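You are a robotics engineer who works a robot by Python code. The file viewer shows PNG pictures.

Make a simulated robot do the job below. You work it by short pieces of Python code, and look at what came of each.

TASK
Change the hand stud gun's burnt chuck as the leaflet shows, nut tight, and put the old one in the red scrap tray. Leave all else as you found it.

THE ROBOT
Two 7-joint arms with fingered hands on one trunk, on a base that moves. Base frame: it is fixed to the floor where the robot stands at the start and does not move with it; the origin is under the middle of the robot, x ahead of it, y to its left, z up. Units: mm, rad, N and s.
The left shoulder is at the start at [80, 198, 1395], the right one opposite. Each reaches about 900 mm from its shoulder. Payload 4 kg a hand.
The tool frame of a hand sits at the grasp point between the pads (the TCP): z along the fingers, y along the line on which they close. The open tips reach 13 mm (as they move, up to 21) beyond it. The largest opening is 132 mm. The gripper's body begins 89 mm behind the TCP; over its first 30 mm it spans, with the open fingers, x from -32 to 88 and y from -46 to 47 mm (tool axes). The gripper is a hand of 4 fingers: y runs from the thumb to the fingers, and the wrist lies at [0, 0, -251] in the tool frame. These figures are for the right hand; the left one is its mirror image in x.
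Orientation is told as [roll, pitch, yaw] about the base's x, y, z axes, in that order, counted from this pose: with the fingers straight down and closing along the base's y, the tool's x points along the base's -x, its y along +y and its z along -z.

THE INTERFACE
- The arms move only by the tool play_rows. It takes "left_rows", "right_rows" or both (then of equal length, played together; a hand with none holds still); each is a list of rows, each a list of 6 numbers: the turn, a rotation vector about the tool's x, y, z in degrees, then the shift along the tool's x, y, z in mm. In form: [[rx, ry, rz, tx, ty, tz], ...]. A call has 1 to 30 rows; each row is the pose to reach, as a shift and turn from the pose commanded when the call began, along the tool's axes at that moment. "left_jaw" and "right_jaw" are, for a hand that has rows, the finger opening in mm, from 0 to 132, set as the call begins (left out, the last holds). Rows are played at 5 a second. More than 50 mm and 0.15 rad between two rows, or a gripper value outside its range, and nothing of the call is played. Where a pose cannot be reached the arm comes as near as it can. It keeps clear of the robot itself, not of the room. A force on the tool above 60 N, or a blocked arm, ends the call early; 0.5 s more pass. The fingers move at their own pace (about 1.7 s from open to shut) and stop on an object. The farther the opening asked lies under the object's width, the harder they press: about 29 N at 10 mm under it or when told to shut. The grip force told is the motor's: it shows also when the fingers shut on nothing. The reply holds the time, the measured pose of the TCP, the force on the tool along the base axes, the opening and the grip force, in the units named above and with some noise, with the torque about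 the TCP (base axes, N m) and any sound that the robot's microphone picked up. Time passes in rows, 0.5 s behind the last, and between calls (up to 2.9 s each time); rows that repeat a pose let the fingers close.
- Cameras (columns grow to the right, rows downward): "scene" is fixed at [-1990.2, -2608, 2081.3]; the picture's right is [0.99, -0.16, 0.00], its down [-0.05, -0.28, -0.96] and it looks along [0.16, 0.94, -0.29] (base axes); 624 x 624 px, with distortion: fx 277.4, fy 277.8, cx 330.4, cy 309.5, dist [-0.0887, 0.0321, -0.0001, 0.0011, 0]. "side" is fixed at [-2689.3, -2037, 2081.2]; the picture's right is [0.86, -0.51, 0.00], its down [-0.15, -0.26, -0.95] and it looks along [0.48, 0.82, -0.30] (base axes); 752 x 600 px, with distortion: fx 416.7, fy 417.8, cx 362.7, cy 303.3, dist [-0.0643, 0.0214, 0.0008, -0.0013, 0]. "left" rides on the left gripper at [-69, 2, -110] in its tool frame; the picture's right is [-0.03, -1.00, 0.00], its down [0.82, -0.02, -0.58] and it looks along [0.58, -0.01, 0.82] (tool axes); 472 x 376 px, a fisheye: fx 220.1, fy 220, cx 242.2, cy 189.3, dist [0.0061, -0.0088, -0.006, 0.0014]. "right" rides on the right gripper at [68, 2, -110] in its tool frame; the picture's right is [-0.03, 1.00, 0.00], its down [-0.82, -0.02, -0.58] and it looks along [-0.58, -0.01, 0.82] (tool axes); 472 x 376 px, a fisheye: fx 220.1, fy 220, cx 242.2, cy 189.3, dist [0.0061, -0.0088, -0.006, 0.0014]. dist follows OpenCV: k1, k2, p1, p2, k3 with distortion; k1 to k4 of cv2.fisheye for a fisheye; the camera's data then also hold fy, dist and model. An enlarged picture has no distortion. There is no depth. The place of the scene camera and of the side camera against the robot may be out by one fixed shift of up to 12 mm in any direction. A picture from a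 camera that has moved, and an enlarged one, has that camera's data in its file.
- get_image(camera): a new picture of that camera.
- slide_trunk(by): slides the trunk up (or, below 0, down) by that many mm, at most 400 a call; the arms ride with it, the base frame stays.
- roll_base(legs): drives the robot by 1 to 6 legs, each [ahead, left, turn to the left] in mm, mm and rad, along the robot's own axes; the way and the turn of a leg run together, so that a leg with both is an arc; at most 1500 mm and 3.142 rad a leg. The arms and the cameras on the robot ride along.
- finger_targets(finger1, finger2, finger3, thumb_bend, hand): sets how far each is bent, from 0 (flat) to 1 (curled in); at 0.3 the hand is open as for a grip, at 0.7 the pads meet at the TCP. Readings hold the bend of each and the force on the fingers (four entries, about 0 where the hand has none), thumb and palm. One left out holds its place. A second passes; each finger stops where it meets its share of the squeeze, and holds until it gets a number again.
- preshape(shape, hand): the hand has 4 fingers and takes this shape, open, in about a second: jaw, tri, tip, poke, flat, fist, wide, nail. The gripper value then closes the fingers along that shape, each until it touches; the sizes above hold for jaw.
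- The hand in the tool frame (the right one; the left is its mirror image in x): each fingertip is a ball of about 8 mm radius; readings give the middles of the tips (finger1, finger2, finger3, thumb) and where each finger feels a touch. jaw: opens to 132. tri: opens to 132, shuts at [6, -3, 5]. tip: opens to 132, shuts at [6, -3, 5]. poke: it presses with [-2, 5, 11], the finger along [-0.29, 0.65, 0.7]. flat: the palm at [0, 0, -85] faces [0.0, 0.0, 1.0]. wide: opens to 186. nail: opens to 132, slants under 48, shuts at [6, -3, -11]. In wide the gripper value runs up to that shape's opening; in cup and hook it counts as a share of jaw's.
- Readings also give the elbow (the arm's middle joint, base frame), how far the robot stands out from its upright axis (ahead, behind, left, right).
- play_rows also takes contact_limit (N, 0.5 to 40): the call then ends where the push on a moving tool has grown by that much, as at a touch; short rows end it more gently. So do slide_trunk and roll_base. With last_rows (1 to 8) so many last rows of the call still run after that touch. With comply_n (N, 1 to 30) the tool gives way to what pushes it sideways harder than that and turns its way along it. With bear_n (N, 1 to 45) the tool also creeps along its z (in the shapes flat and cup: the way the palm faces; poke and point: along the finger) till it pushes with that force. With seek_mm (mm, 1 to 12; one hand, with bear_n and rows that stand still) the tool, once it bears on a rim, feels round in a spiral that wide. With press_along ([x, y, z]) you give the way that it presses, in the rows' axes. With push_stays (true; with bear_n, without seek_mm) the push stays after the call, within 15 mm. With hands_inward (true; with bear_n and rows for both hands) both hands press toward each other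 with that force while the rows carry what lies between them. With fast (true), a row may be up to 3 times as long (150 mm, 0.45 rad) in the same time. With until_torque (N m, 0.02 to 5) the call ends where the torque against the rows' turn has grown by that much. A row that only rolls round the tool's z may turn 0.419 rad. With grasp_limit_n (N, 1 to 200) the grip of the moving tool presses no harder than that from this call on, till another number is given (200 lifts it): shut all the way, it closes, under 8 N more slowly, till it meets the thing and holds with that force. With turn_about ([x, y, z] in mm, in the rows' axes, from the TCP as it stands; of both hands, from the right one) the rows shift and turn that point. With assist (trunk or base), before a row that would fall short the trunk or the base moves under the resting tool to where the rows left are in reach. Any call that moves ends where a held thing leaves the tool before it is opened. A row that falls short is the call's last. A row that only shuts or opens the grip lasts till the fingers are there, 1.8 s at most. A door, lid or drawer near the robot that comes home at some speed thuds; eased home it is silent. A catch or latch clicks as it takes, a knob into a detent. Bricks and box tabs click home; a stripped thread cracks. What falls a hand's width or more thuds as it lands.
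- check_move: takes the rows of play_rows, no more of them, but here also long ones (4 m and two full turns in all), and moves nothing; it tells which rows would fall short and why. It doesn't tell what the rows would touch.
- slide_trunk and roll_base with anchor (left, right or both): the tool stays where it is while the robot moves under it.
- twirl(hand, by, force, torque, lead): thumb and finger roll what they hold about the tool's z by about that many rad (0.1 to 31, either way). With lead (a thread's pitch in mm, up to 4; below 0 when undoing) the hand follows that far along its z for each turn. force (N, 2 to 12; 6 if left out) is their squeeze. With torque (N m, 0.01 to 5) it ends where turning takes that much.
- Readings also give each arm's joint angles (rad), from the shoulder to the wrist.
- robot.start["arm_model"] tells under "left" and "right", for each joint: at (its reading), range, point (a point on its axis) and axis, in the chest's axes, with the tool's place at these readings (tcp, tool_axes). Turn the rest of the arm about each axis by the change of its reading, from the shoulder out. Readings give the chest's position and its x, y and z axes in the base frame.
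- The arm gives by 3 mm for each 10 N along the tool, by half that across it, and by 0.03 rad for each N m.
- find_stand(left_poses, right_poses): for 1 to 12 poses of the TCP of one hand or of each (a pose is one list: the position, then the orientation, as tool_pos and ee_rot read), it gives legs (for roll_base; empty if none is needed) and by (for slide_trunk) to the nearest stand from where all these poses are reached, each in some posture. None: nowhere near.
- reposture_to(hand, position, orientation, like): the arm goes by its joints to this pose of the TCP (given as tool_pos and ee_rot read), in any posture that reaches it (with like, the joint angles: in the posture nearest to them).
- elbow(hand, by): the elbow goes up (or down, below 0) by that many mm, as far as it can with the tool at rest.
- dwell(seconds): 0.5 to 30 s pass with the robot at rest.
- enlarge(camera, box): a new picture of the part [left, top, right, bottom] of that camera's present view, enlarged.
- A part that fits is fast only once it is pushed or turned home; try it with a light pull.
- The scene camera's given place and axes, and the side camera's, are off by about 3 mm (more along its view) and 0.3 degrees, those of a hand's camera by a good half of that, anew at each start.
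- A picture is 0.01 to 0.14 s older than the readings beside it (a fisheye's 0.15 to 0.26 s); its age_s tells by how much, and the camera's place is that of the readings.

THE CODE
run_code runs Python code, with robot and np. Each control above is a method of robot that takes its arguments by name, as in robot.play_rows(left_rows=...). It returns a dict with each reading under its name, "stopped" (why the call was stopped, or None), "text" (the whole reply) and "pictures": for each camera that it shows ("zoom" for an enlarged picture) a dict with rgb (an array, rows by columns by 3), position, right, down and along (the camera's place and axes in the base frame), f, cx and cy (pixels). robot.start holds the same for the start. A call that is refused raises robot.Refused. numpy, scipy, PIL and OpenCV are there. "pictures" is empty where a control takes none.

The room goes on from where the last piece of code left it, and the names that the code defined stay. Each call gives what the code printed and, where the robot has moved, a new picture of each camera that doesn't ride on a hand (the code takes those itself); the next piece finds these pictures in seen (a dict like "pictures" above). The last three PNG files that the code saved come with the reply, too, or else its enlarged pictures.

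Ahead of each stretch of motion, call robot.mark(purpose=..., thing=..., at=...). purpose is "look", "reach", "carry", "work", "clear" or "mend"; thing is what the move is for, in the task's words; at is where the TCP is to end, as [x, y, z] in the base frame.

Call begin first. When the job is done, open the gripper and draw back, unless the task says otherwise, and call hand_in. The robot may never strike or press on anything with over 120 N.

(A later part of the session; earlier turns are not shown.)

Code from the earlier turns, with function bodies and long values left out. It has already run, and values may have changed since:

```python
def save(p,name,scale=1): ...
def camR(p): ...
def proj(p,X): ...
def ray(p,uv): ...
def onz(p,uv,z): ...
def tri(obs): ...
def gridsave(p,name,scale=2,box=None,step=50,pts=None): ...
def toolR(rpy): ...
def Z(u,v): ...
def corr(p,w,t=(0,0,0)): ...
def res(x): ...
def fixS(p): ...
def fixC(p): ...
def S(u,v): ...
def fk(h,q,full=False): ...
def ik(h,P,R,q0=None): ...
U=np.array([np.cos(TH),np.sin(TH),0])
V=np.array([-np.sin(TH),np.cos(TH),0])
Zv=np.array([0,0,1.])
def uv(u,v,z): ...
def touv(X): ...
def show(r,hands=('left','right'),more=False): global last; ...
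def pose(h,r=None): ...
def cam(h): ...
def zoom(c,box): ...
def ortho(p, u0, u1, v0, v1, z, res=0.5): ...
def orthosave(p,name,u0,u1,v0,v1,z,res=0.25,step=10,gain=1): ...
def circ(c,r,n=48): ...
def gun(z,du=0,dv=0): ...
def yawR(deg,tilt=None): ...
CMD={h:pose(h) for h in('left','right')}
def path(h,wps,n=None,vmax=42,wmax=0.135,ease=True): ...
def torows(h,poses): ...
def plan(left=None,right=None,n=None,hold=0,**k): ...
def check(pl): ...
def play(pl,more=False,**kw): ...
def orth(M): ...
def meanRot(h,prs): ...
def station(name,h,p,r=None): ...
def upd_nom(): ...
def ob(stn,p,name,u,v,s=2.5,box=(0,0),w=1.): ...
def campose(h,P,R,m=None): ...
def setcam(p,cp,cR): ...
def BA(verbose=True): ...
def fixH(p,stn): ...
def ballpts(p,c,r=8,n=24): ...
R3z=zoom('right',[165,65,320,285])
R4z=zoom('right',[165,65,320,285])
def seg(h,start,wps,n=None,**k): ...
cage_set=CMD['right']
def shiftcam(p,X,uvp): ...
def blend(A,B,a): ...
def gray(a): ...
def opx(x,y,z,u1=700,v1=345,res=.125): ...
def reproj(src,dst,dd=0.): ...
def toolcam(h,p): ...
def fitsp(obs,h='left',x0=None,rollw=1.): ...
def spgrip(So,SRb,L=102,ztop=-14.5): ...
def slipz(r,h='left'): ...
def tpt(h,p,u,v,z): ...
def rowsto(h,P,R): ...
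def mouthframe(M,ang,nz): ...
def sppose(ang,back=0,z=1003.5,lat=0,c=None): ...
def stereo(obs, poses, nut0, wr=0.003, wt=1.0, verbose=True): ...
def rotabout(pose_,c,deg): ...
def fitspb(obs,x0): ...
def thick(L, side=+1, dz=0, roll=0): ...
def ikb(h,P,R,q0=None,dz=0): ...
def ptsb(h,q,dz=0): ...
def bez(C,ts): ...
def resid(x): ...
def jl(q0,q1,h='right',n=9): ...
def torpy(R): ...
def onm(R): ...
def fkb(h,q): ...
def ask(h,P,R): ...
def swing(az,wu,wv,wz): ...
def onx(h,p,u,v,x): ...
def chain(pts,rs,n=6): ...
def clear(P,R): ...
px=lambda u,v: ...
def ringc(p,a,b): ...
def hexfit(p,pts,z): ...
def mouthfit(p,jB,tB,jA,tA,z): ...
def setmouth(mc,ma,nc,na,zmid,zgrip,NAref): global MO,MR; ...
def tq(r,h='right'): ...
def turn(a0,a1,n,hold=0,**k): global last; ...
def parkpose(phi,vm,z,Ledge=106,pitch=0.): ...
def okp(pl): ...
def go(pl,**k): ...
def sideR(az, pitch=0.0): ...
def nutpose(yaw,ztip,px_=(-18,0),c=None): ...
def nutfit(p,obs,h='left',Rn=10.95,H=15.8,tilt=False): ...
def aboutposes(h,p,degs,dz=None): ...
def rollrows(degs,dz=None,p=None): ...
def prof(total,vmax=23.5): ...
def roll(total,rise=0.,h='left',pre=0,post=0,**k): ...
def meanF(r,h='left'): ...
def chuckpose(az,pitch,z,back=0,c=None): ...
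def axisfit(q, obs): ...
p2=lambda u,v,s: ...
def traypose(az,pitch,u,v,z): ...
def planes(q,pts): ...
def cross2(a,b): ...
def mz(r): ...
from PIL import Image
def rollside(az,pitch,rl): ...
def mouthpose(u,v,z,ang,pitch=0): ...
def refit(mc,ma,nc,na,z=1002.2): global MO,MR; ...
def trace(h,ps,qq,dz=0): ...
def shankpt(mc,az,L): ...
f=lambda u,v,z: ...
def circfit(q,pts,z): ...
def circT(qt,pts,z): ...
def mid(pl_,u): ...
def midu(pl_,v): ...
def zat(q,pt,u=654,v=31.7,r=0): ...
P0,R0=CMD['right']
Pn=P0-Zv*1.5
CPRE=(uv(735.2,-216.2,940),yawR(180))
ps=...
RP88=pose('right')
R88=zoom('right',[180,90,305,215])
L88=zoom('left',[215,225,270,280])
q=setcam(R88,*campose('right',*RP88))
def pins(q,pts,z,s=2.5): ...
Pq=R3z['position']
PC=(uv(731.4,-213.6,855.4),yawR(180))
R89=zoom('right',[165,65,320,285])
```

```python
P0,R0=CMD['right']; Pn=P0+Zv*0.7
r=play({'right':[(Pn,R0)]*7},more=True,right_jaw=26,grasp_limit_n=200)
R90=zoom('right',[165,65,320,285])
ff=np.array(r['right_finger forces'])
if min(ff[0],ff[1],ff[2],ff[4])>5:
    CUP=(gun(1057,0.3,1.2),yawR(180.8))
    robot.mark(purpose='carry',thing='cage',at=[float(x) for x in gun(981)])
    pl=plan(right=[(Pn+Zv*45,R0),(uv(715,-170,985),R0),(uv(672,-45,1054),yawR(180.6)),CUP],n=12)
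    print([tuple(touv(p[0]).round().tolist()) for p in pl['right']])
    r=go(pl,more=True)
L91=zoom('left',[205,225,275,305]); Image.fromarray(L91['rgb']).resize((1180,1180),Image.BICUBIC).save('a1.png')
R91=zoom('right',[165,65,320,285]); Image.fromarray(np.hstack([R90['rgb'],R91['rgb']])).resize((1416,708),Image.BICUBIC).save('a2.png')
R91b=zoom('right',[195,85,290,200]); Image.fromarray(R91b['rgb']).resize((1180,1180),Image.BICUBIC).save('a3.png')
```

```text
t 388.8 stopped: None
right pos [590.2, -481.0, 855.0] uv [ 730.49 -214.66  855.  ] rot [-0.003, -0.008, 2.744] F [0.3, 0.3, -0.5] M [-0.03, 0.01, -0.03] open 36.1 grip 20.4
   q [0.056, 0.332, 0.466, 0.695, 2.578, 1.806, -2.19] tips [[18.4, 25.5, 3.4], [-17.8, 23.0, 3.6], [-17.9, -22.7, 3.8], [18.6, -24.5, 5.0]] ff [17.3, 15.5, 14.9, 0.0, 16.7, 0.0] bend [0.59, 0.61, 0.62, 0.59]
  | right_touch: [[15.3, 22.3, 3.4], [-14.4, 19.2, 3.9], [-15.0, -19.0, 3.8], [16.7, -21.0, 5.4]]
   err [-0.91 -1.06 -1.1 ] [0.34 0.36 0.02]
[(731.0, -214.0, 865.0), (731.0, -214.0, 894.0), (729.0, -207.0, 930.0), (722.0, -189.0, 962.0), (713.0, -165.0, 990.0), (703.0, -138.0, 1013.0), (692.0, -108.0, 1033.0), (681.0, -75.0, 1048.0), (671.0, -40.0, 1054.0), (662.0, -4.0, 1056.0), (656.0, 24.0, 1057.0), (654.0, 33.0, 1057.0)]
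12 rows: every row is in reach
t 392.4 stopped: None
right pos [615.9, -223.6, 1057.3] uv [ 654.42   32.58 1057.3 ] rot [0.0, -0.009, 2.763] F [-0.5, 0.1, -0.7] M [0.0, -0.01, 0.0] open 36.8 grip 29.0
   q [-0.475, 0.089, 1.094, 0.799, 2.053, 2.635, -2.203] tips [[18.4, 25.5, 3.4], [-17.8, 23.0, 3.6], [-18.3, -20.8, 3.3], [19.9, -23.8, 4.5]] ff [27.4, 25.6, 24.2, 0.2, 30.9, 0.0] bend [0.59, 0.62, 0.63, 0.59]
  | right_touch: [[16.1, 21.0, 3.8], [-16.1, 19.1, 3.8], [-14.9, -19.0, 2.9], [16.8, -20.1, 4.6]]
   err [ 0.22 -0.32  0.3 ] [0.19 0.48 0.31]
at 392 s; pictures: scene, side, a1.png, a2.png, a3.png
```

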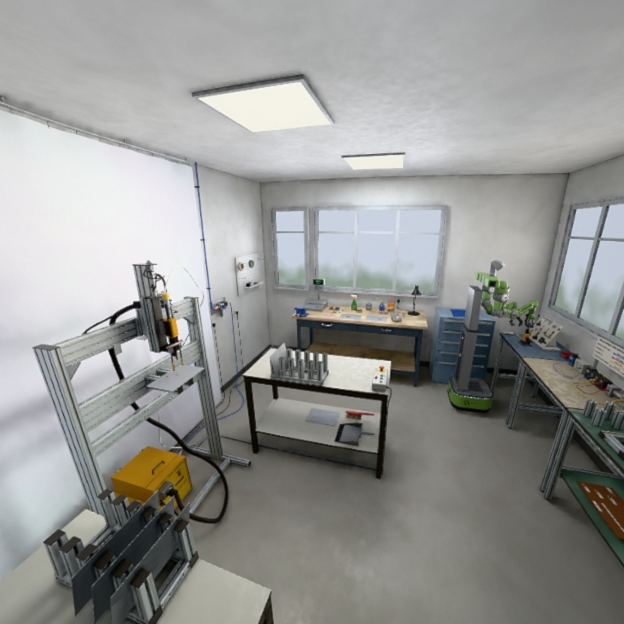

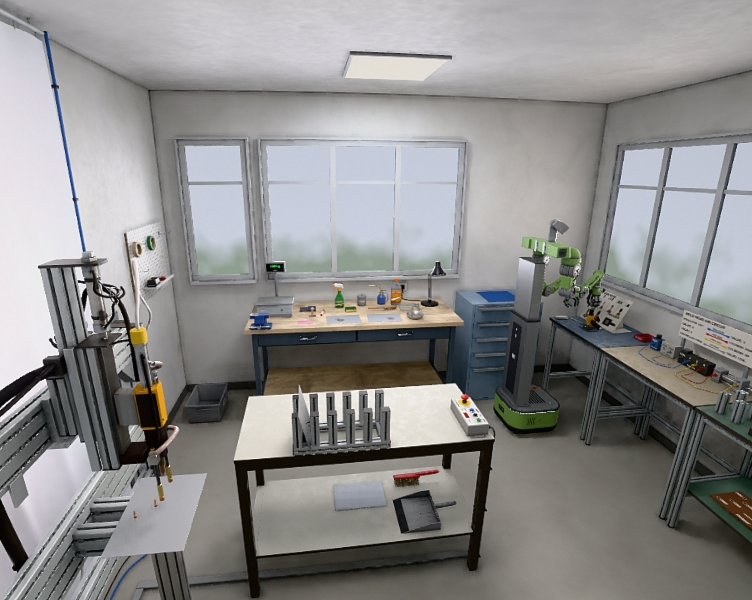

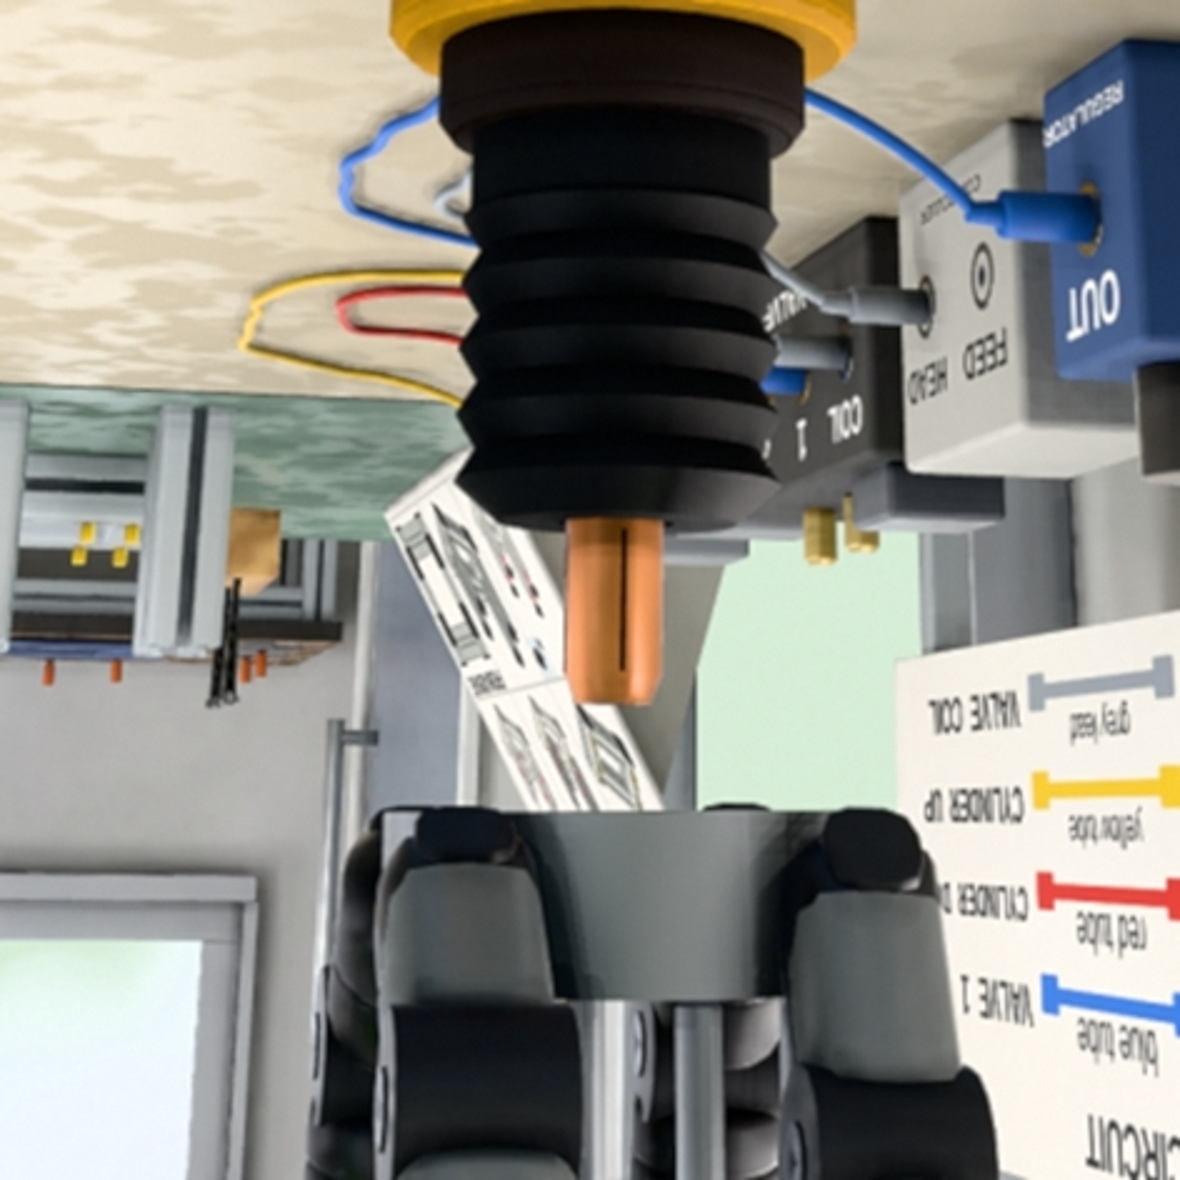

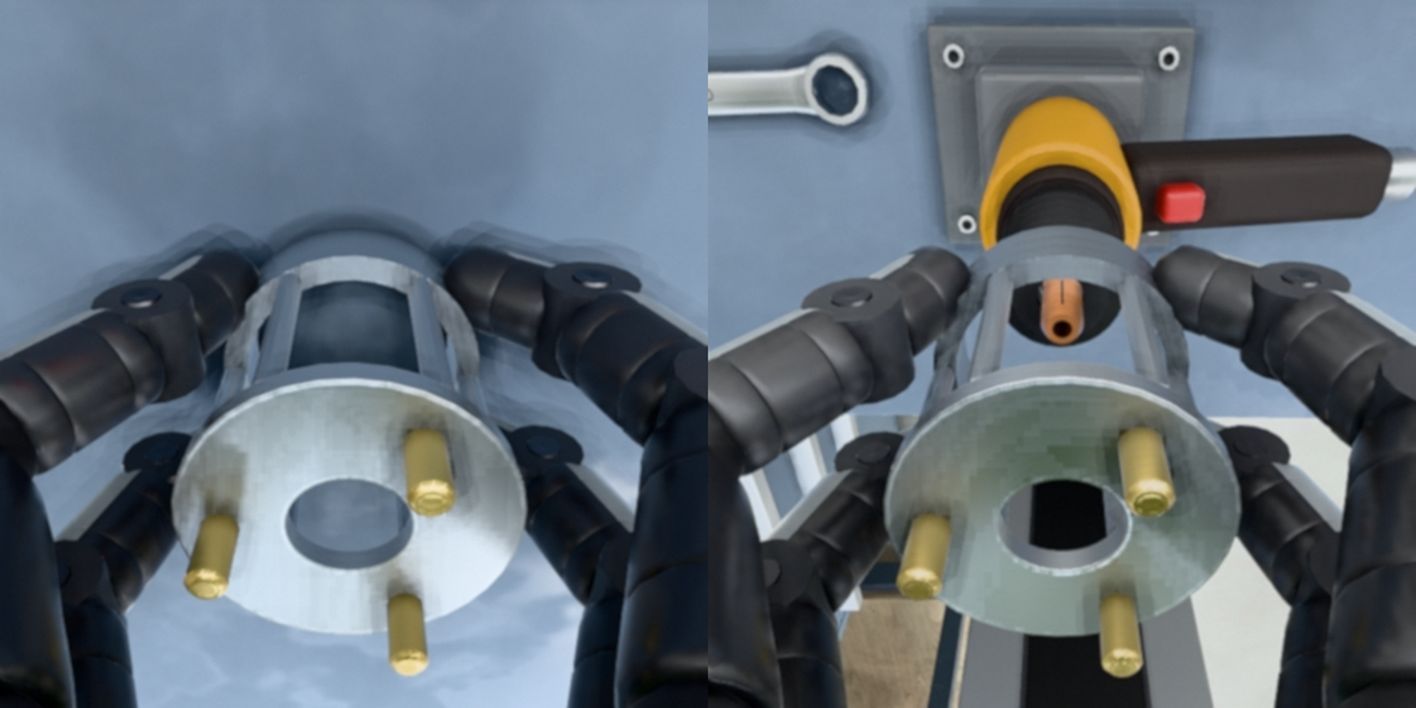

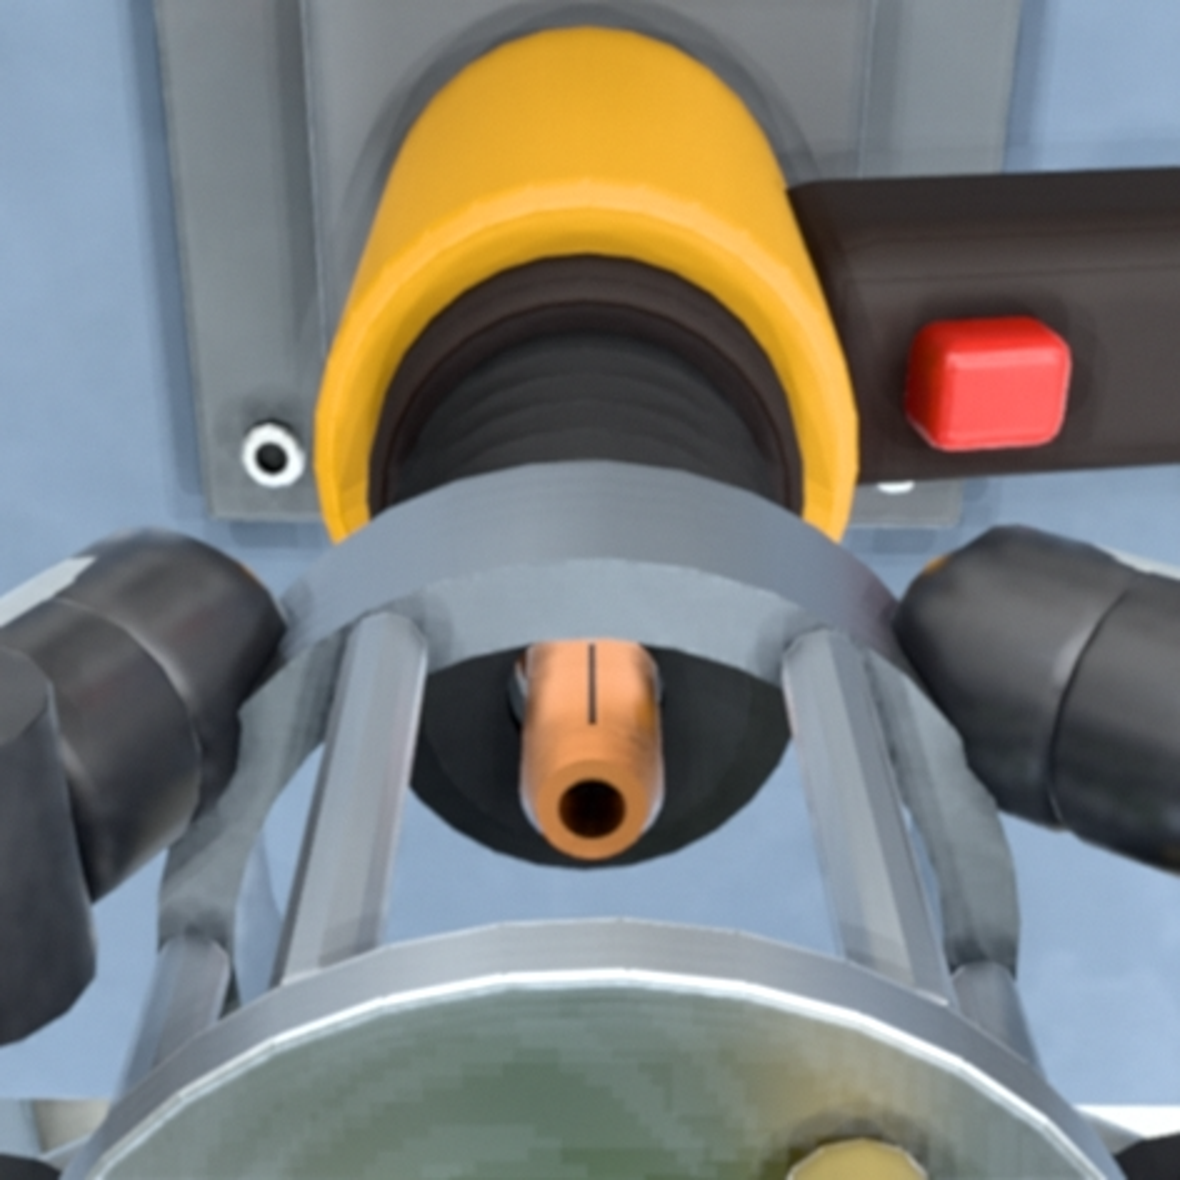

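```python
ql_=setcam(L91,*campose('left',*pose('left')))
for nm,pts in(('seat',[(440,80),(805,80)]),('chuck',[(567,600),(663,600)]),('rib',[(453,482),(780,484)])): print(nm,midu(planes(ql_,pts),32.5))
n_,d_=planes(ql_,[(383,820)])[0]; print('ring edge u',(d_-n_[1]*32.5)/n_[0], 1/abs(n_[0]))
print('z ring bottom',zat(ql_,(630,812),r=26),'ring top',zat(ql_,(630,1000),r=26),'body top',zat(ql_,(620,10),r=20.7))
RPp=pose('right'); q=setcam(R91b,*campose('right',*RPp))
print('chuck top',touv(onz(q,px(592,808),1035.5)),'bellows hole',touv(onz(q,px(586,690),1017.5)))
print('body',mid(planes(q,[(315,440),(859,440)]),654),'seat',mid(planes(q,[(369,495),(804,495)]),654),'ring',mid(planes(q,[(159,915),(1019,915)]),655))
qt=toolcam('right',R91)
pts=[((886-708)/1.5*2.5,505/1.5*2.5),((1241-708)/1.5*2.5,505/1.5*2.5),((1063-708)/1.5*2.5,377/1.5*2.5),((1063-708)/1.5*2.5,636/1.5*2.5)]
for z in(-40,-42,-44): print(z,circT(qt,pts,z)[:2])
qt=toolcam('right',R91b); print('ring far bottom',onz(qt,px(590,460),12),'ring top far',onz(qt,px(590,559),-7),onz(qt,px(590,639),-7))
```

```text
seat (np.float64(654.4516789021759), np.float64(21.43680887191499))
chuck (np.float64(654.2743977546883), np.float64(5.223494475455254))
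rib (np.float64(654.4119511845669), np.float64(18.094484920574928))
ring edge u 630.4769433370498 1.006275830437174
z ring bottom 1043.5644836041745 ring top 1059.5184536111485 body top 963.6727794294715
chuck top [ 653.23   32.12 1035.5 ] bellows hole [ 653.97   32.54 1017.5 ]
body (np.float64(32.43677124825294), np.float64(27.664759015420707)) seat (np.float64(32.488268088185464), np.float64(20.78382855600555)) ring (np.float64(32.39038054949621), np.float64(27.709124372451118))
-40 (array([-4.77,  0.33]), np.float64(28.87))
-42 (array([-2.68,  0.36]), np.float64(28.05))
-44 (array([-0.59,  0.39]), np.float64(27.23))
ring far bottom [27.6   0.87 12.  ] ring top far [28.8   0.86 -7.  ] [24.36  0.77 -7.  ]
at 392 s; pictures: none, as the robot has not moved
```

```python
P0,R0=CMD['right']; PC0=P0-U*2.4
robot.mark(purpose='work',thing='cage onto the gun',at=[float(x) for x in PC0-Zv*79])
r=go({'right':[(PC0-Zv*z,R0) for z in (8,18,29,40,50,59,66)]},contact_limit=5)
L92=zoom('left',[218,222,264,268]); Image.fromarray(np.clip(L92['rgb']*1.3,0,255).astype(np.uint8)).resize((1180,1180),Image.BICUBIC).save('a1.png')
R92=zoom('right',[180,110,305,275]); Image.fromarray(R92['rgb']).resize((1180,1180),Image.BICUBIC).save('a2.png')
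```

```text
7 rows: every row is in reach
t 395.6 stopped: None
right pos [612.5, -221.5, 990.0] uv [650.47  33.2  990.  ] rot [0.0, -0.009, 2.763] F [0.1, -0.2, -0.6] M [0.0, 0.03, -0.01] open 36.8 grip 28.8
  | right_touch: [[15.6, 21.6, 4.6], [-15.9, 18.7, 4.5], [-14.3, -18.8, 2.0], [17.6, -19.9, 4.0]]
   err [-1.33  0.3  -1.  ] [0.19 0.48 0.31]
at 396 s; pictures: scene, side, a1.png, a2.png
```

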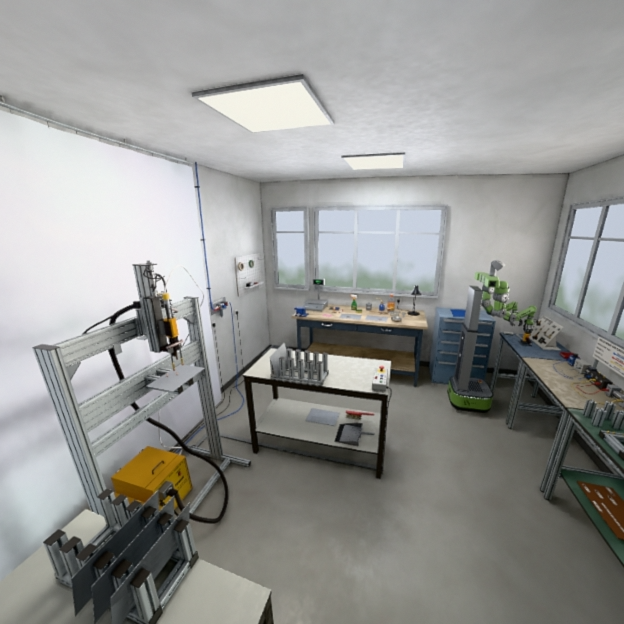

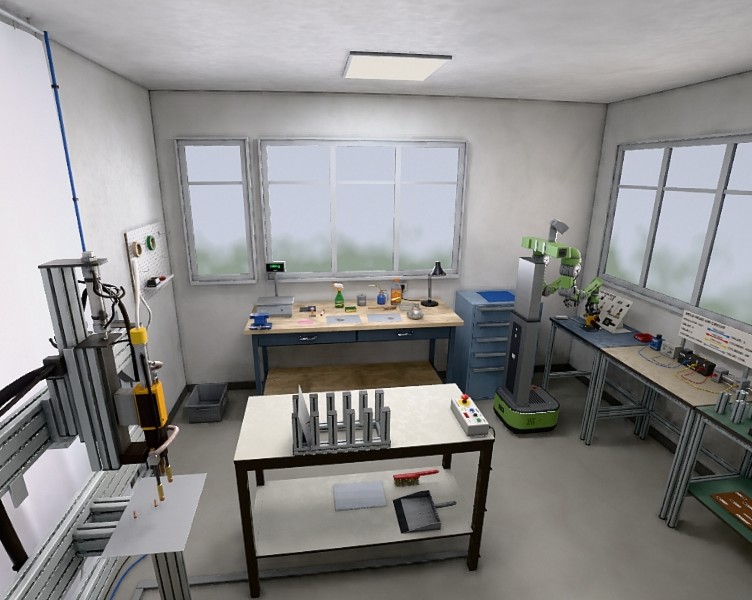

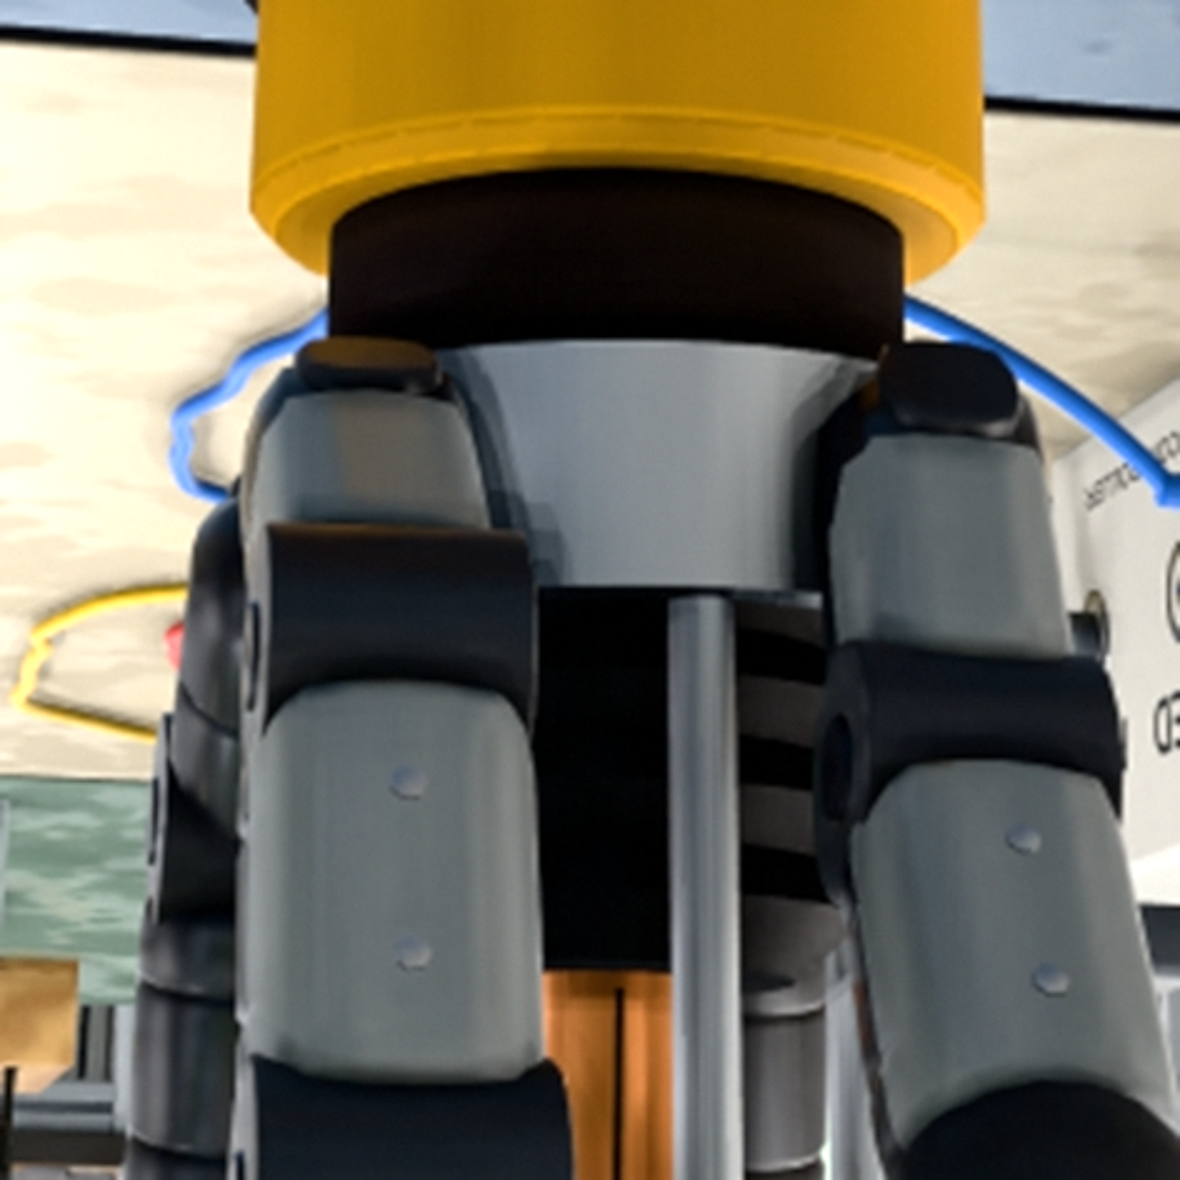

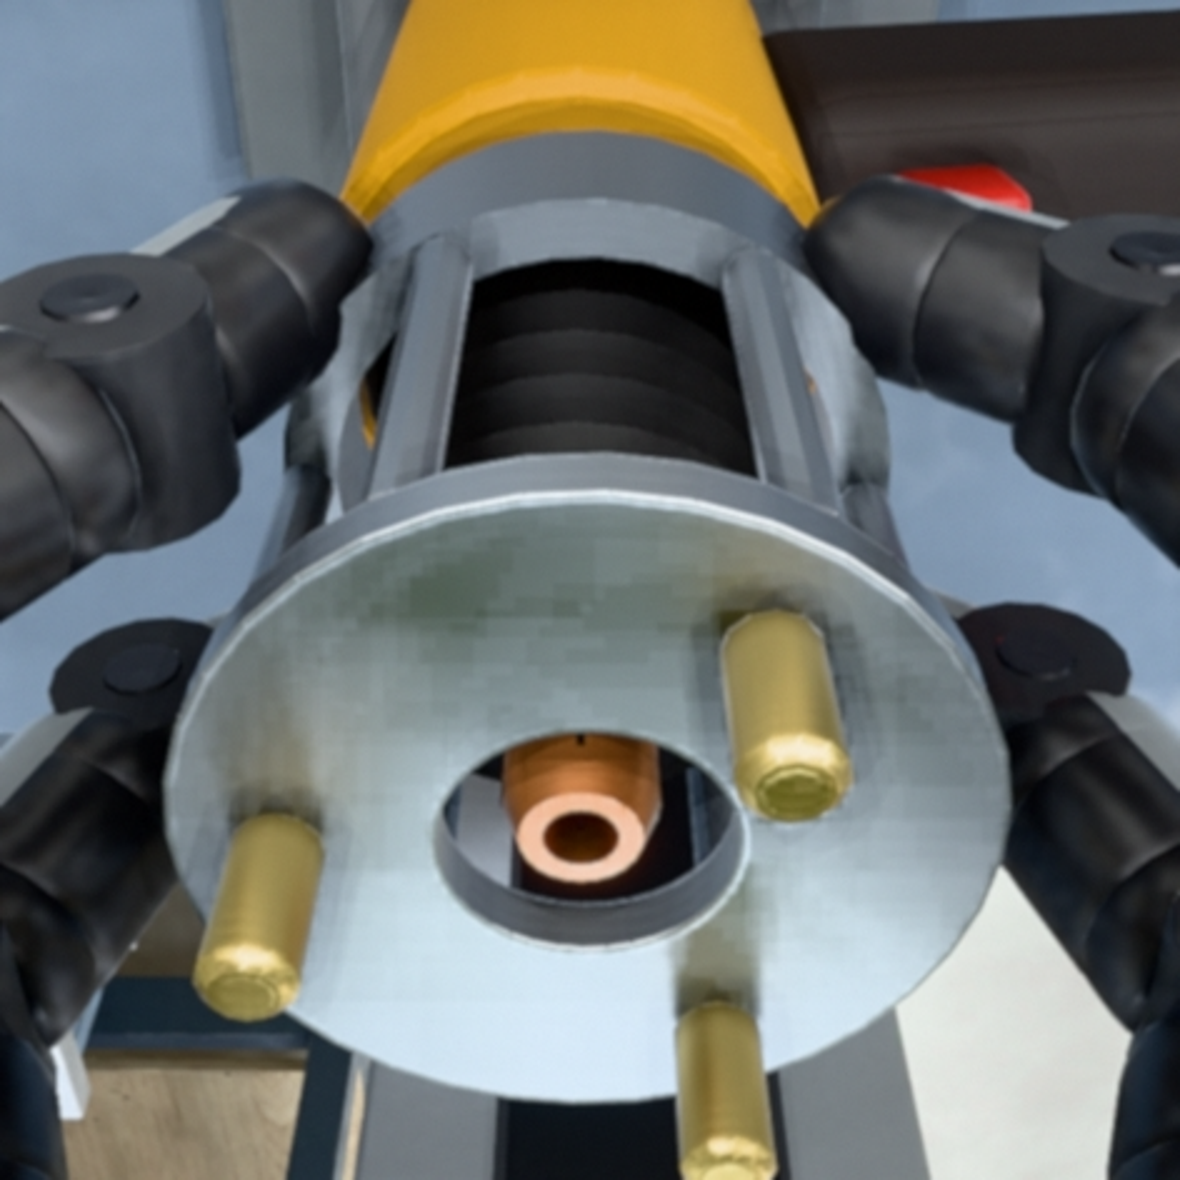

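```python
P0,R0=CMD['right']; P1=P0+V*0.3-U*0.2
r=go({'right':[(P1-Zv*z,R0) for z in (1.5,4,6.5,9,11.5,14,16.5,19,21)]},more=True,contact_limit=25)
L93=zoom('left',[218,222,264,268]); Image.fromarray(np.clip(L93['rgb'][::-1,::-1]*1.3,0,255).astype(np.uint8)).resize((944,944),Image.BICUBIC).save('a1.png')
R93=zoom('right',[165,65,320,285]); Image.fromarray(np.hstack([R3z['rgb'],R93['rgb']])).resize((1416,708),Image.BICUBIC).save('a2.png')
```

```text
9 rows: every row is in reach
t 397.9 stopped: None
right pos [614.5, -220.8, 978.3] uv [652.05  34.62 978.3 ] rot [-0.002, 0.001, 2.757] F [-2.4, 0.3, 14.4] M [-0.11, -0.02, -0.12] open 37.5 grip 29.4
   q [-0.48, 0.11, 0.81, 0.935, 2.264, 2.356, -1.981] tips [[18.4, 25.5, 3.4], [-18.3, 21.7, 3.2], [-18.0, -21.9, 2.6], [18.6, -23.2, 3.8]] ff [32.2, 30.0, 32.3, 0.0, 36.9, 0.0] bend [0.6, 0.62, 0.62, 0.58]
  | right_touch: [[15.6, 22.5, 5.4], [-16.2, 19.2, 4.5], [-15.1, -18.7, 4.3], [16.4, -21.4, 4.4]]
   err [0.45 1.42 8.3 ] [ 0.08 -0.1  -0.03]
at 398 s; pictures: scene, side, a1.png, a2.png
```

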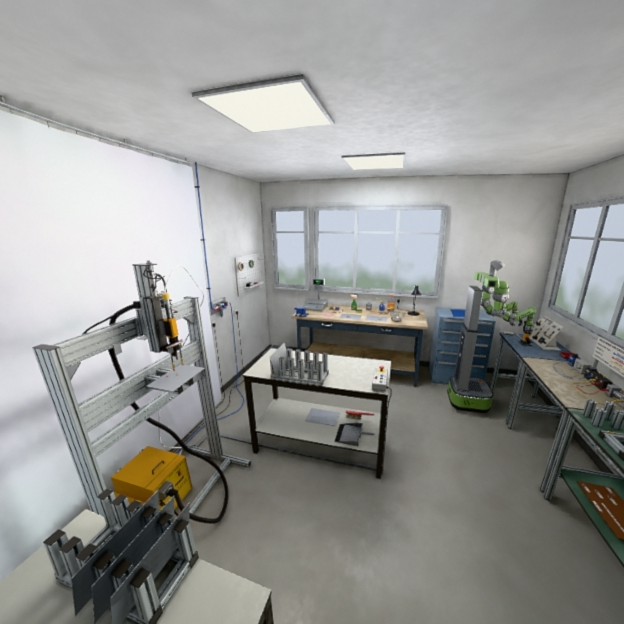

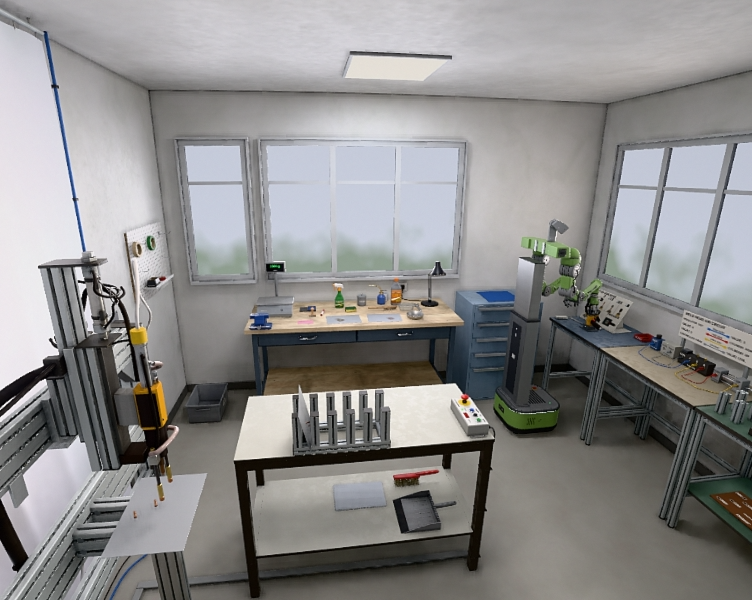

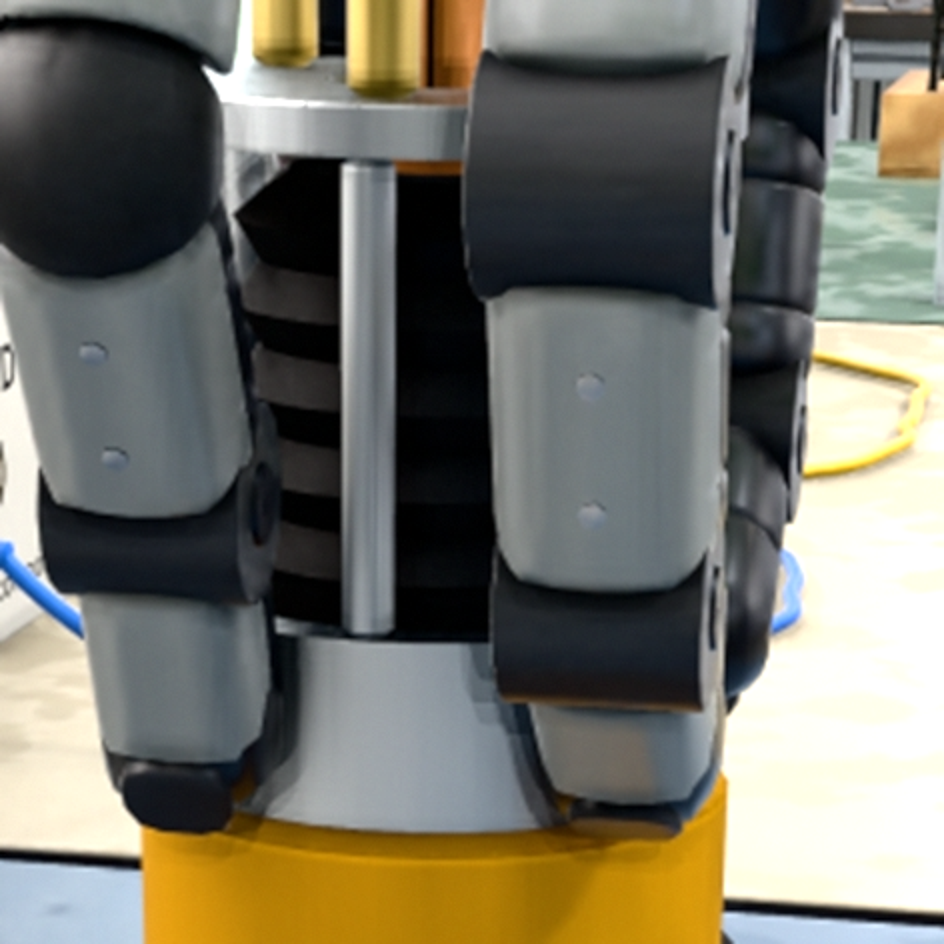

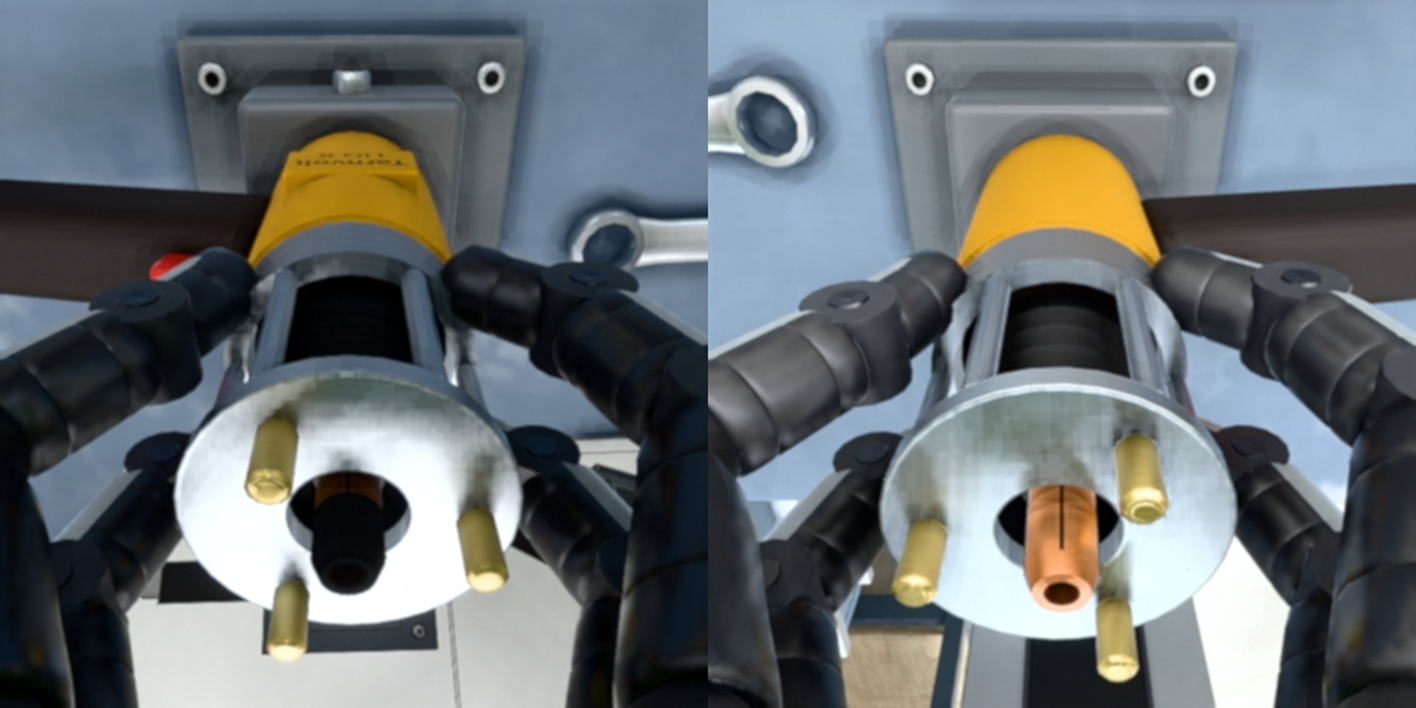

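```python
P0,R0=CMD['right']; print(touv(P0))
Pn=P0.copy(); Pn[2]=979.0
r=go({'right':[(Pn-Zv*4,R0),(Pn,R0),(Pn+Zv*1.3,R0)]+[(Pn+Zv*1.6,R0)]*3},more=True)
print('mean',meanF(r,'right'))
L94=zoom('left',[218,222,264,268]); Image.fromarray(np.clip(L94['rgb'][::-1,::-1]*1.3,0,255).astype(np.uint8)).resize((944,944),Image.BICUBIC).save('a1.png')
R94=zoom('right',[165,65,320,285]); Image.fromarray(np.hstack([R93['rgb'],R94['rgb']])).resize((1416,708),Image.BICUBIC).save('a2.png')
```

```text
[651.6  33.2 970. ]
6 rows: every row is in reach
t 399.6 stopped: None
right pos [614.7, -221.6, 978.5] uv [652.54  33.96 978.5 ] rot [0.001, -0.008, 2.761] F [3.2, -1.0, -7.6] M [0.03, -0.08, -0.08] open 37.8 grip 29.2
   q [-0.482, 0.098, 0.827, 0.937, 2.251, 2.375, -1.995] tips [[18.4, 25.5, 3.4], [-18.5, 22.6, 4.2], [-17.8, -21.6, 4.6], [18.6, -23.2, 3.8]] ff [29.5, 26.0, 27.5, 0.1, 36.8, 0.0] bend [0.6, 0.62, 0.62, 0.58]
  | right_touch: [[15.8, 21.8, 4.2], [-15.7, 18.5, 4.1], [-14.5, -19.4, 4.2], [15.8, -20.6, 3.6]]
   err [ 0.94  0.76 -2.1 ] [0.12 0.45 0.2 ]
mean [ 2.86 -1.84 -7.88]
at 400 s; pictures: scene, side, a1.png, a2.png
```

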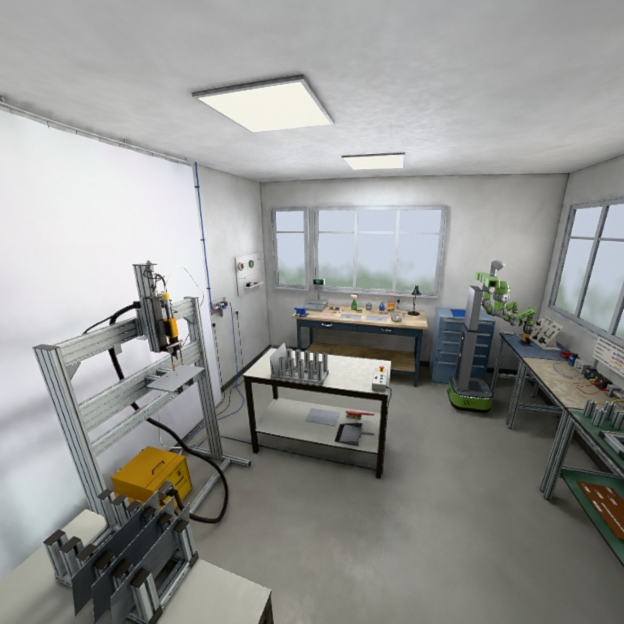

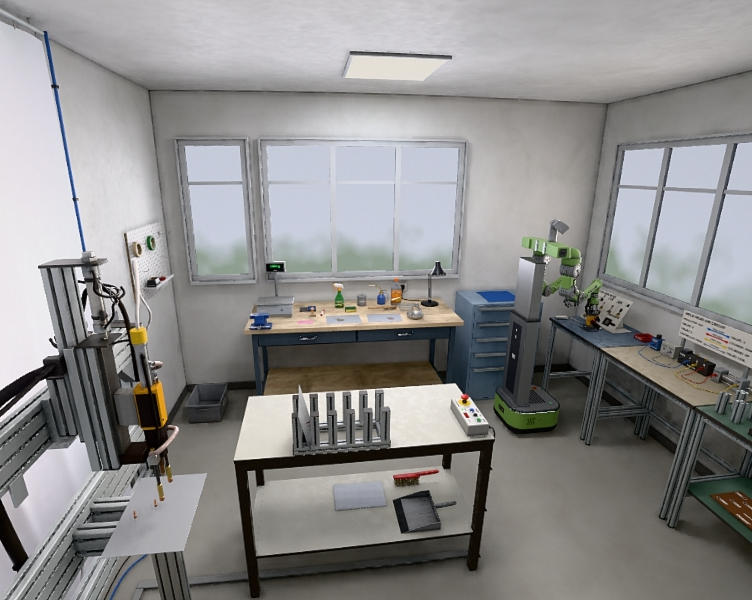

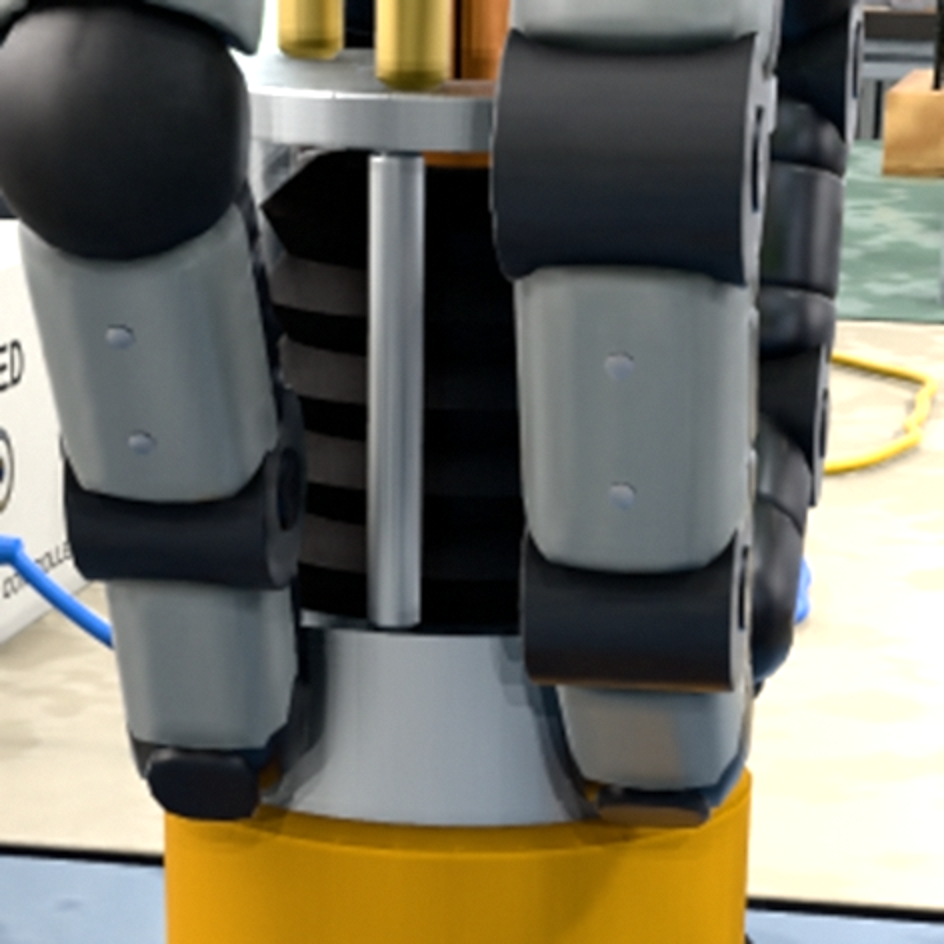

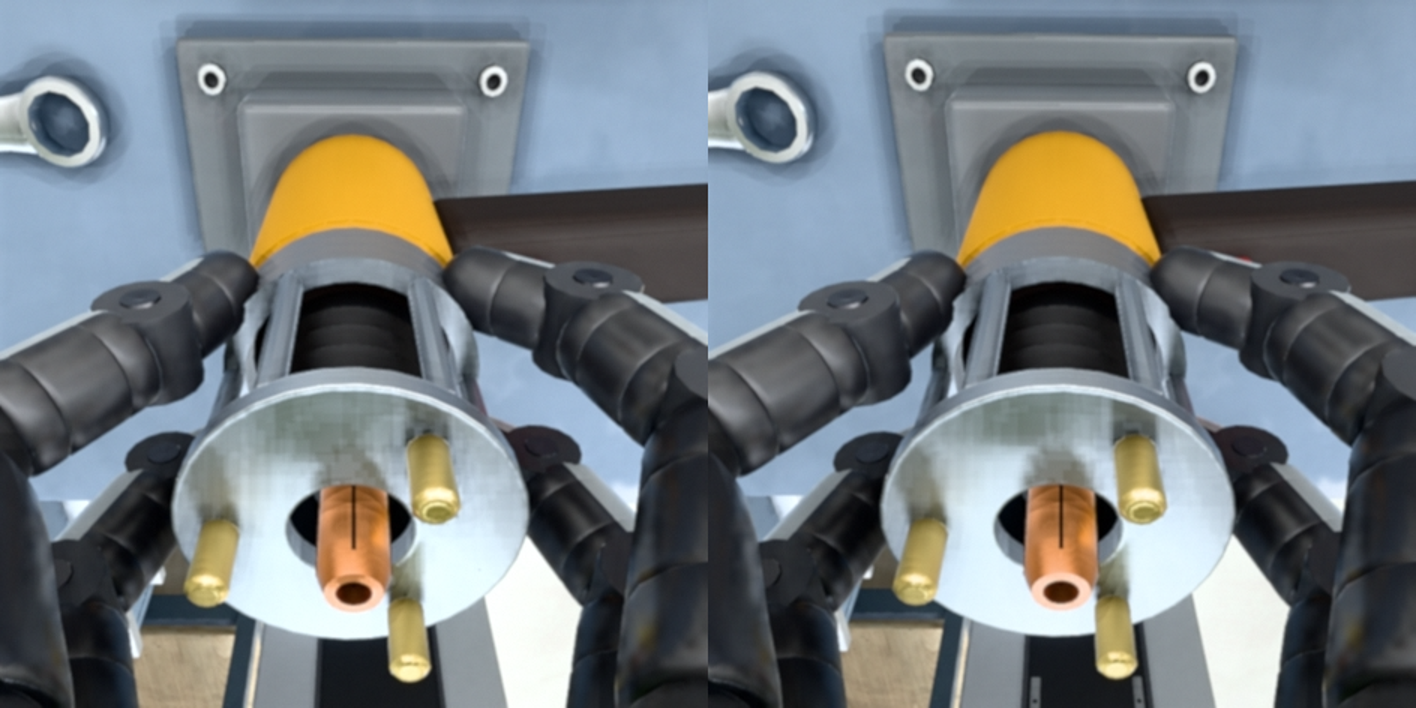

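```python
P0,R0=CMD['right']; Pn=P0-Zv*2.5
REND=(uv(620,-150,1045),yawR(180))
ps=[(Pn,R0)]*3+seg('right',(Pn,R0),[(Pn+Zv*35,R0),(Pn+Zv*74,R0),(gun(1066,-5,-45),R0),REND],n=10)
print([tuple(touv(p[0]).round().tolist()) for p in ps])
robot.mark(purpose='clear',thing='cage',at=[float(x) for x in REND[0]])
r=go({'right':ps},right_jaw=70)
L95=zoom('left',[205,215,280,290]); Image.fromarray(np.clip(L95['rgb'][::-1,::-1]*1.2,0,255).astype(np.uint8)).resize((944,944),Image.BICUBIC).save('a1.png')
R95=cam('right'); L95f=cam('left'); Image.fromarray(np.hstack([L95f['rgb'],R95['rgb']])).resize((1888,752),Image.LANCZOS).save('a2.png')
S95=zoom('side',[550,270,670,366]); Image.fromarray(S95['rgb']).resize((1128,900),Image.BICUBIC).save('a3.png')
```

```text
[(652.0, 33.0, 978.0), (652.0, 33.0, 978.0), (652.0, 33.0, 978.0), (652.0, 33.0, 986.0), (652.0, 33.0, 1011.0), (652.0, 33.0, 1045.0), (650.0, 11.0, 1063.0), (648.0, -22.0, 1066.0), (644.0, -56.0, 1065.0), (637.0, -88.0, 1063.0), (629.0, -120.0, 1056.0), (622.0, -143.0, 1048.0), (620.0, -150.0, 1045.0)]
13 rows: every row is in reach
t 403.0 stopped: None
right pos [514.0, -379.7, 1044.3] uv [ 620.99 -150.81 1044.3 ] rot [0.0, -0.01, 2.743] F [0.0, -0.4, 0.2] M [0.01, 0.02, -0.05] open 69.6 grip 0.0
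   err [ 0.99 -0.81 -0.7 ] [ 0.22  0.53 -0.03]
at 403 s; pictures: scene, side, a1.png, a2.png, a3.png
```

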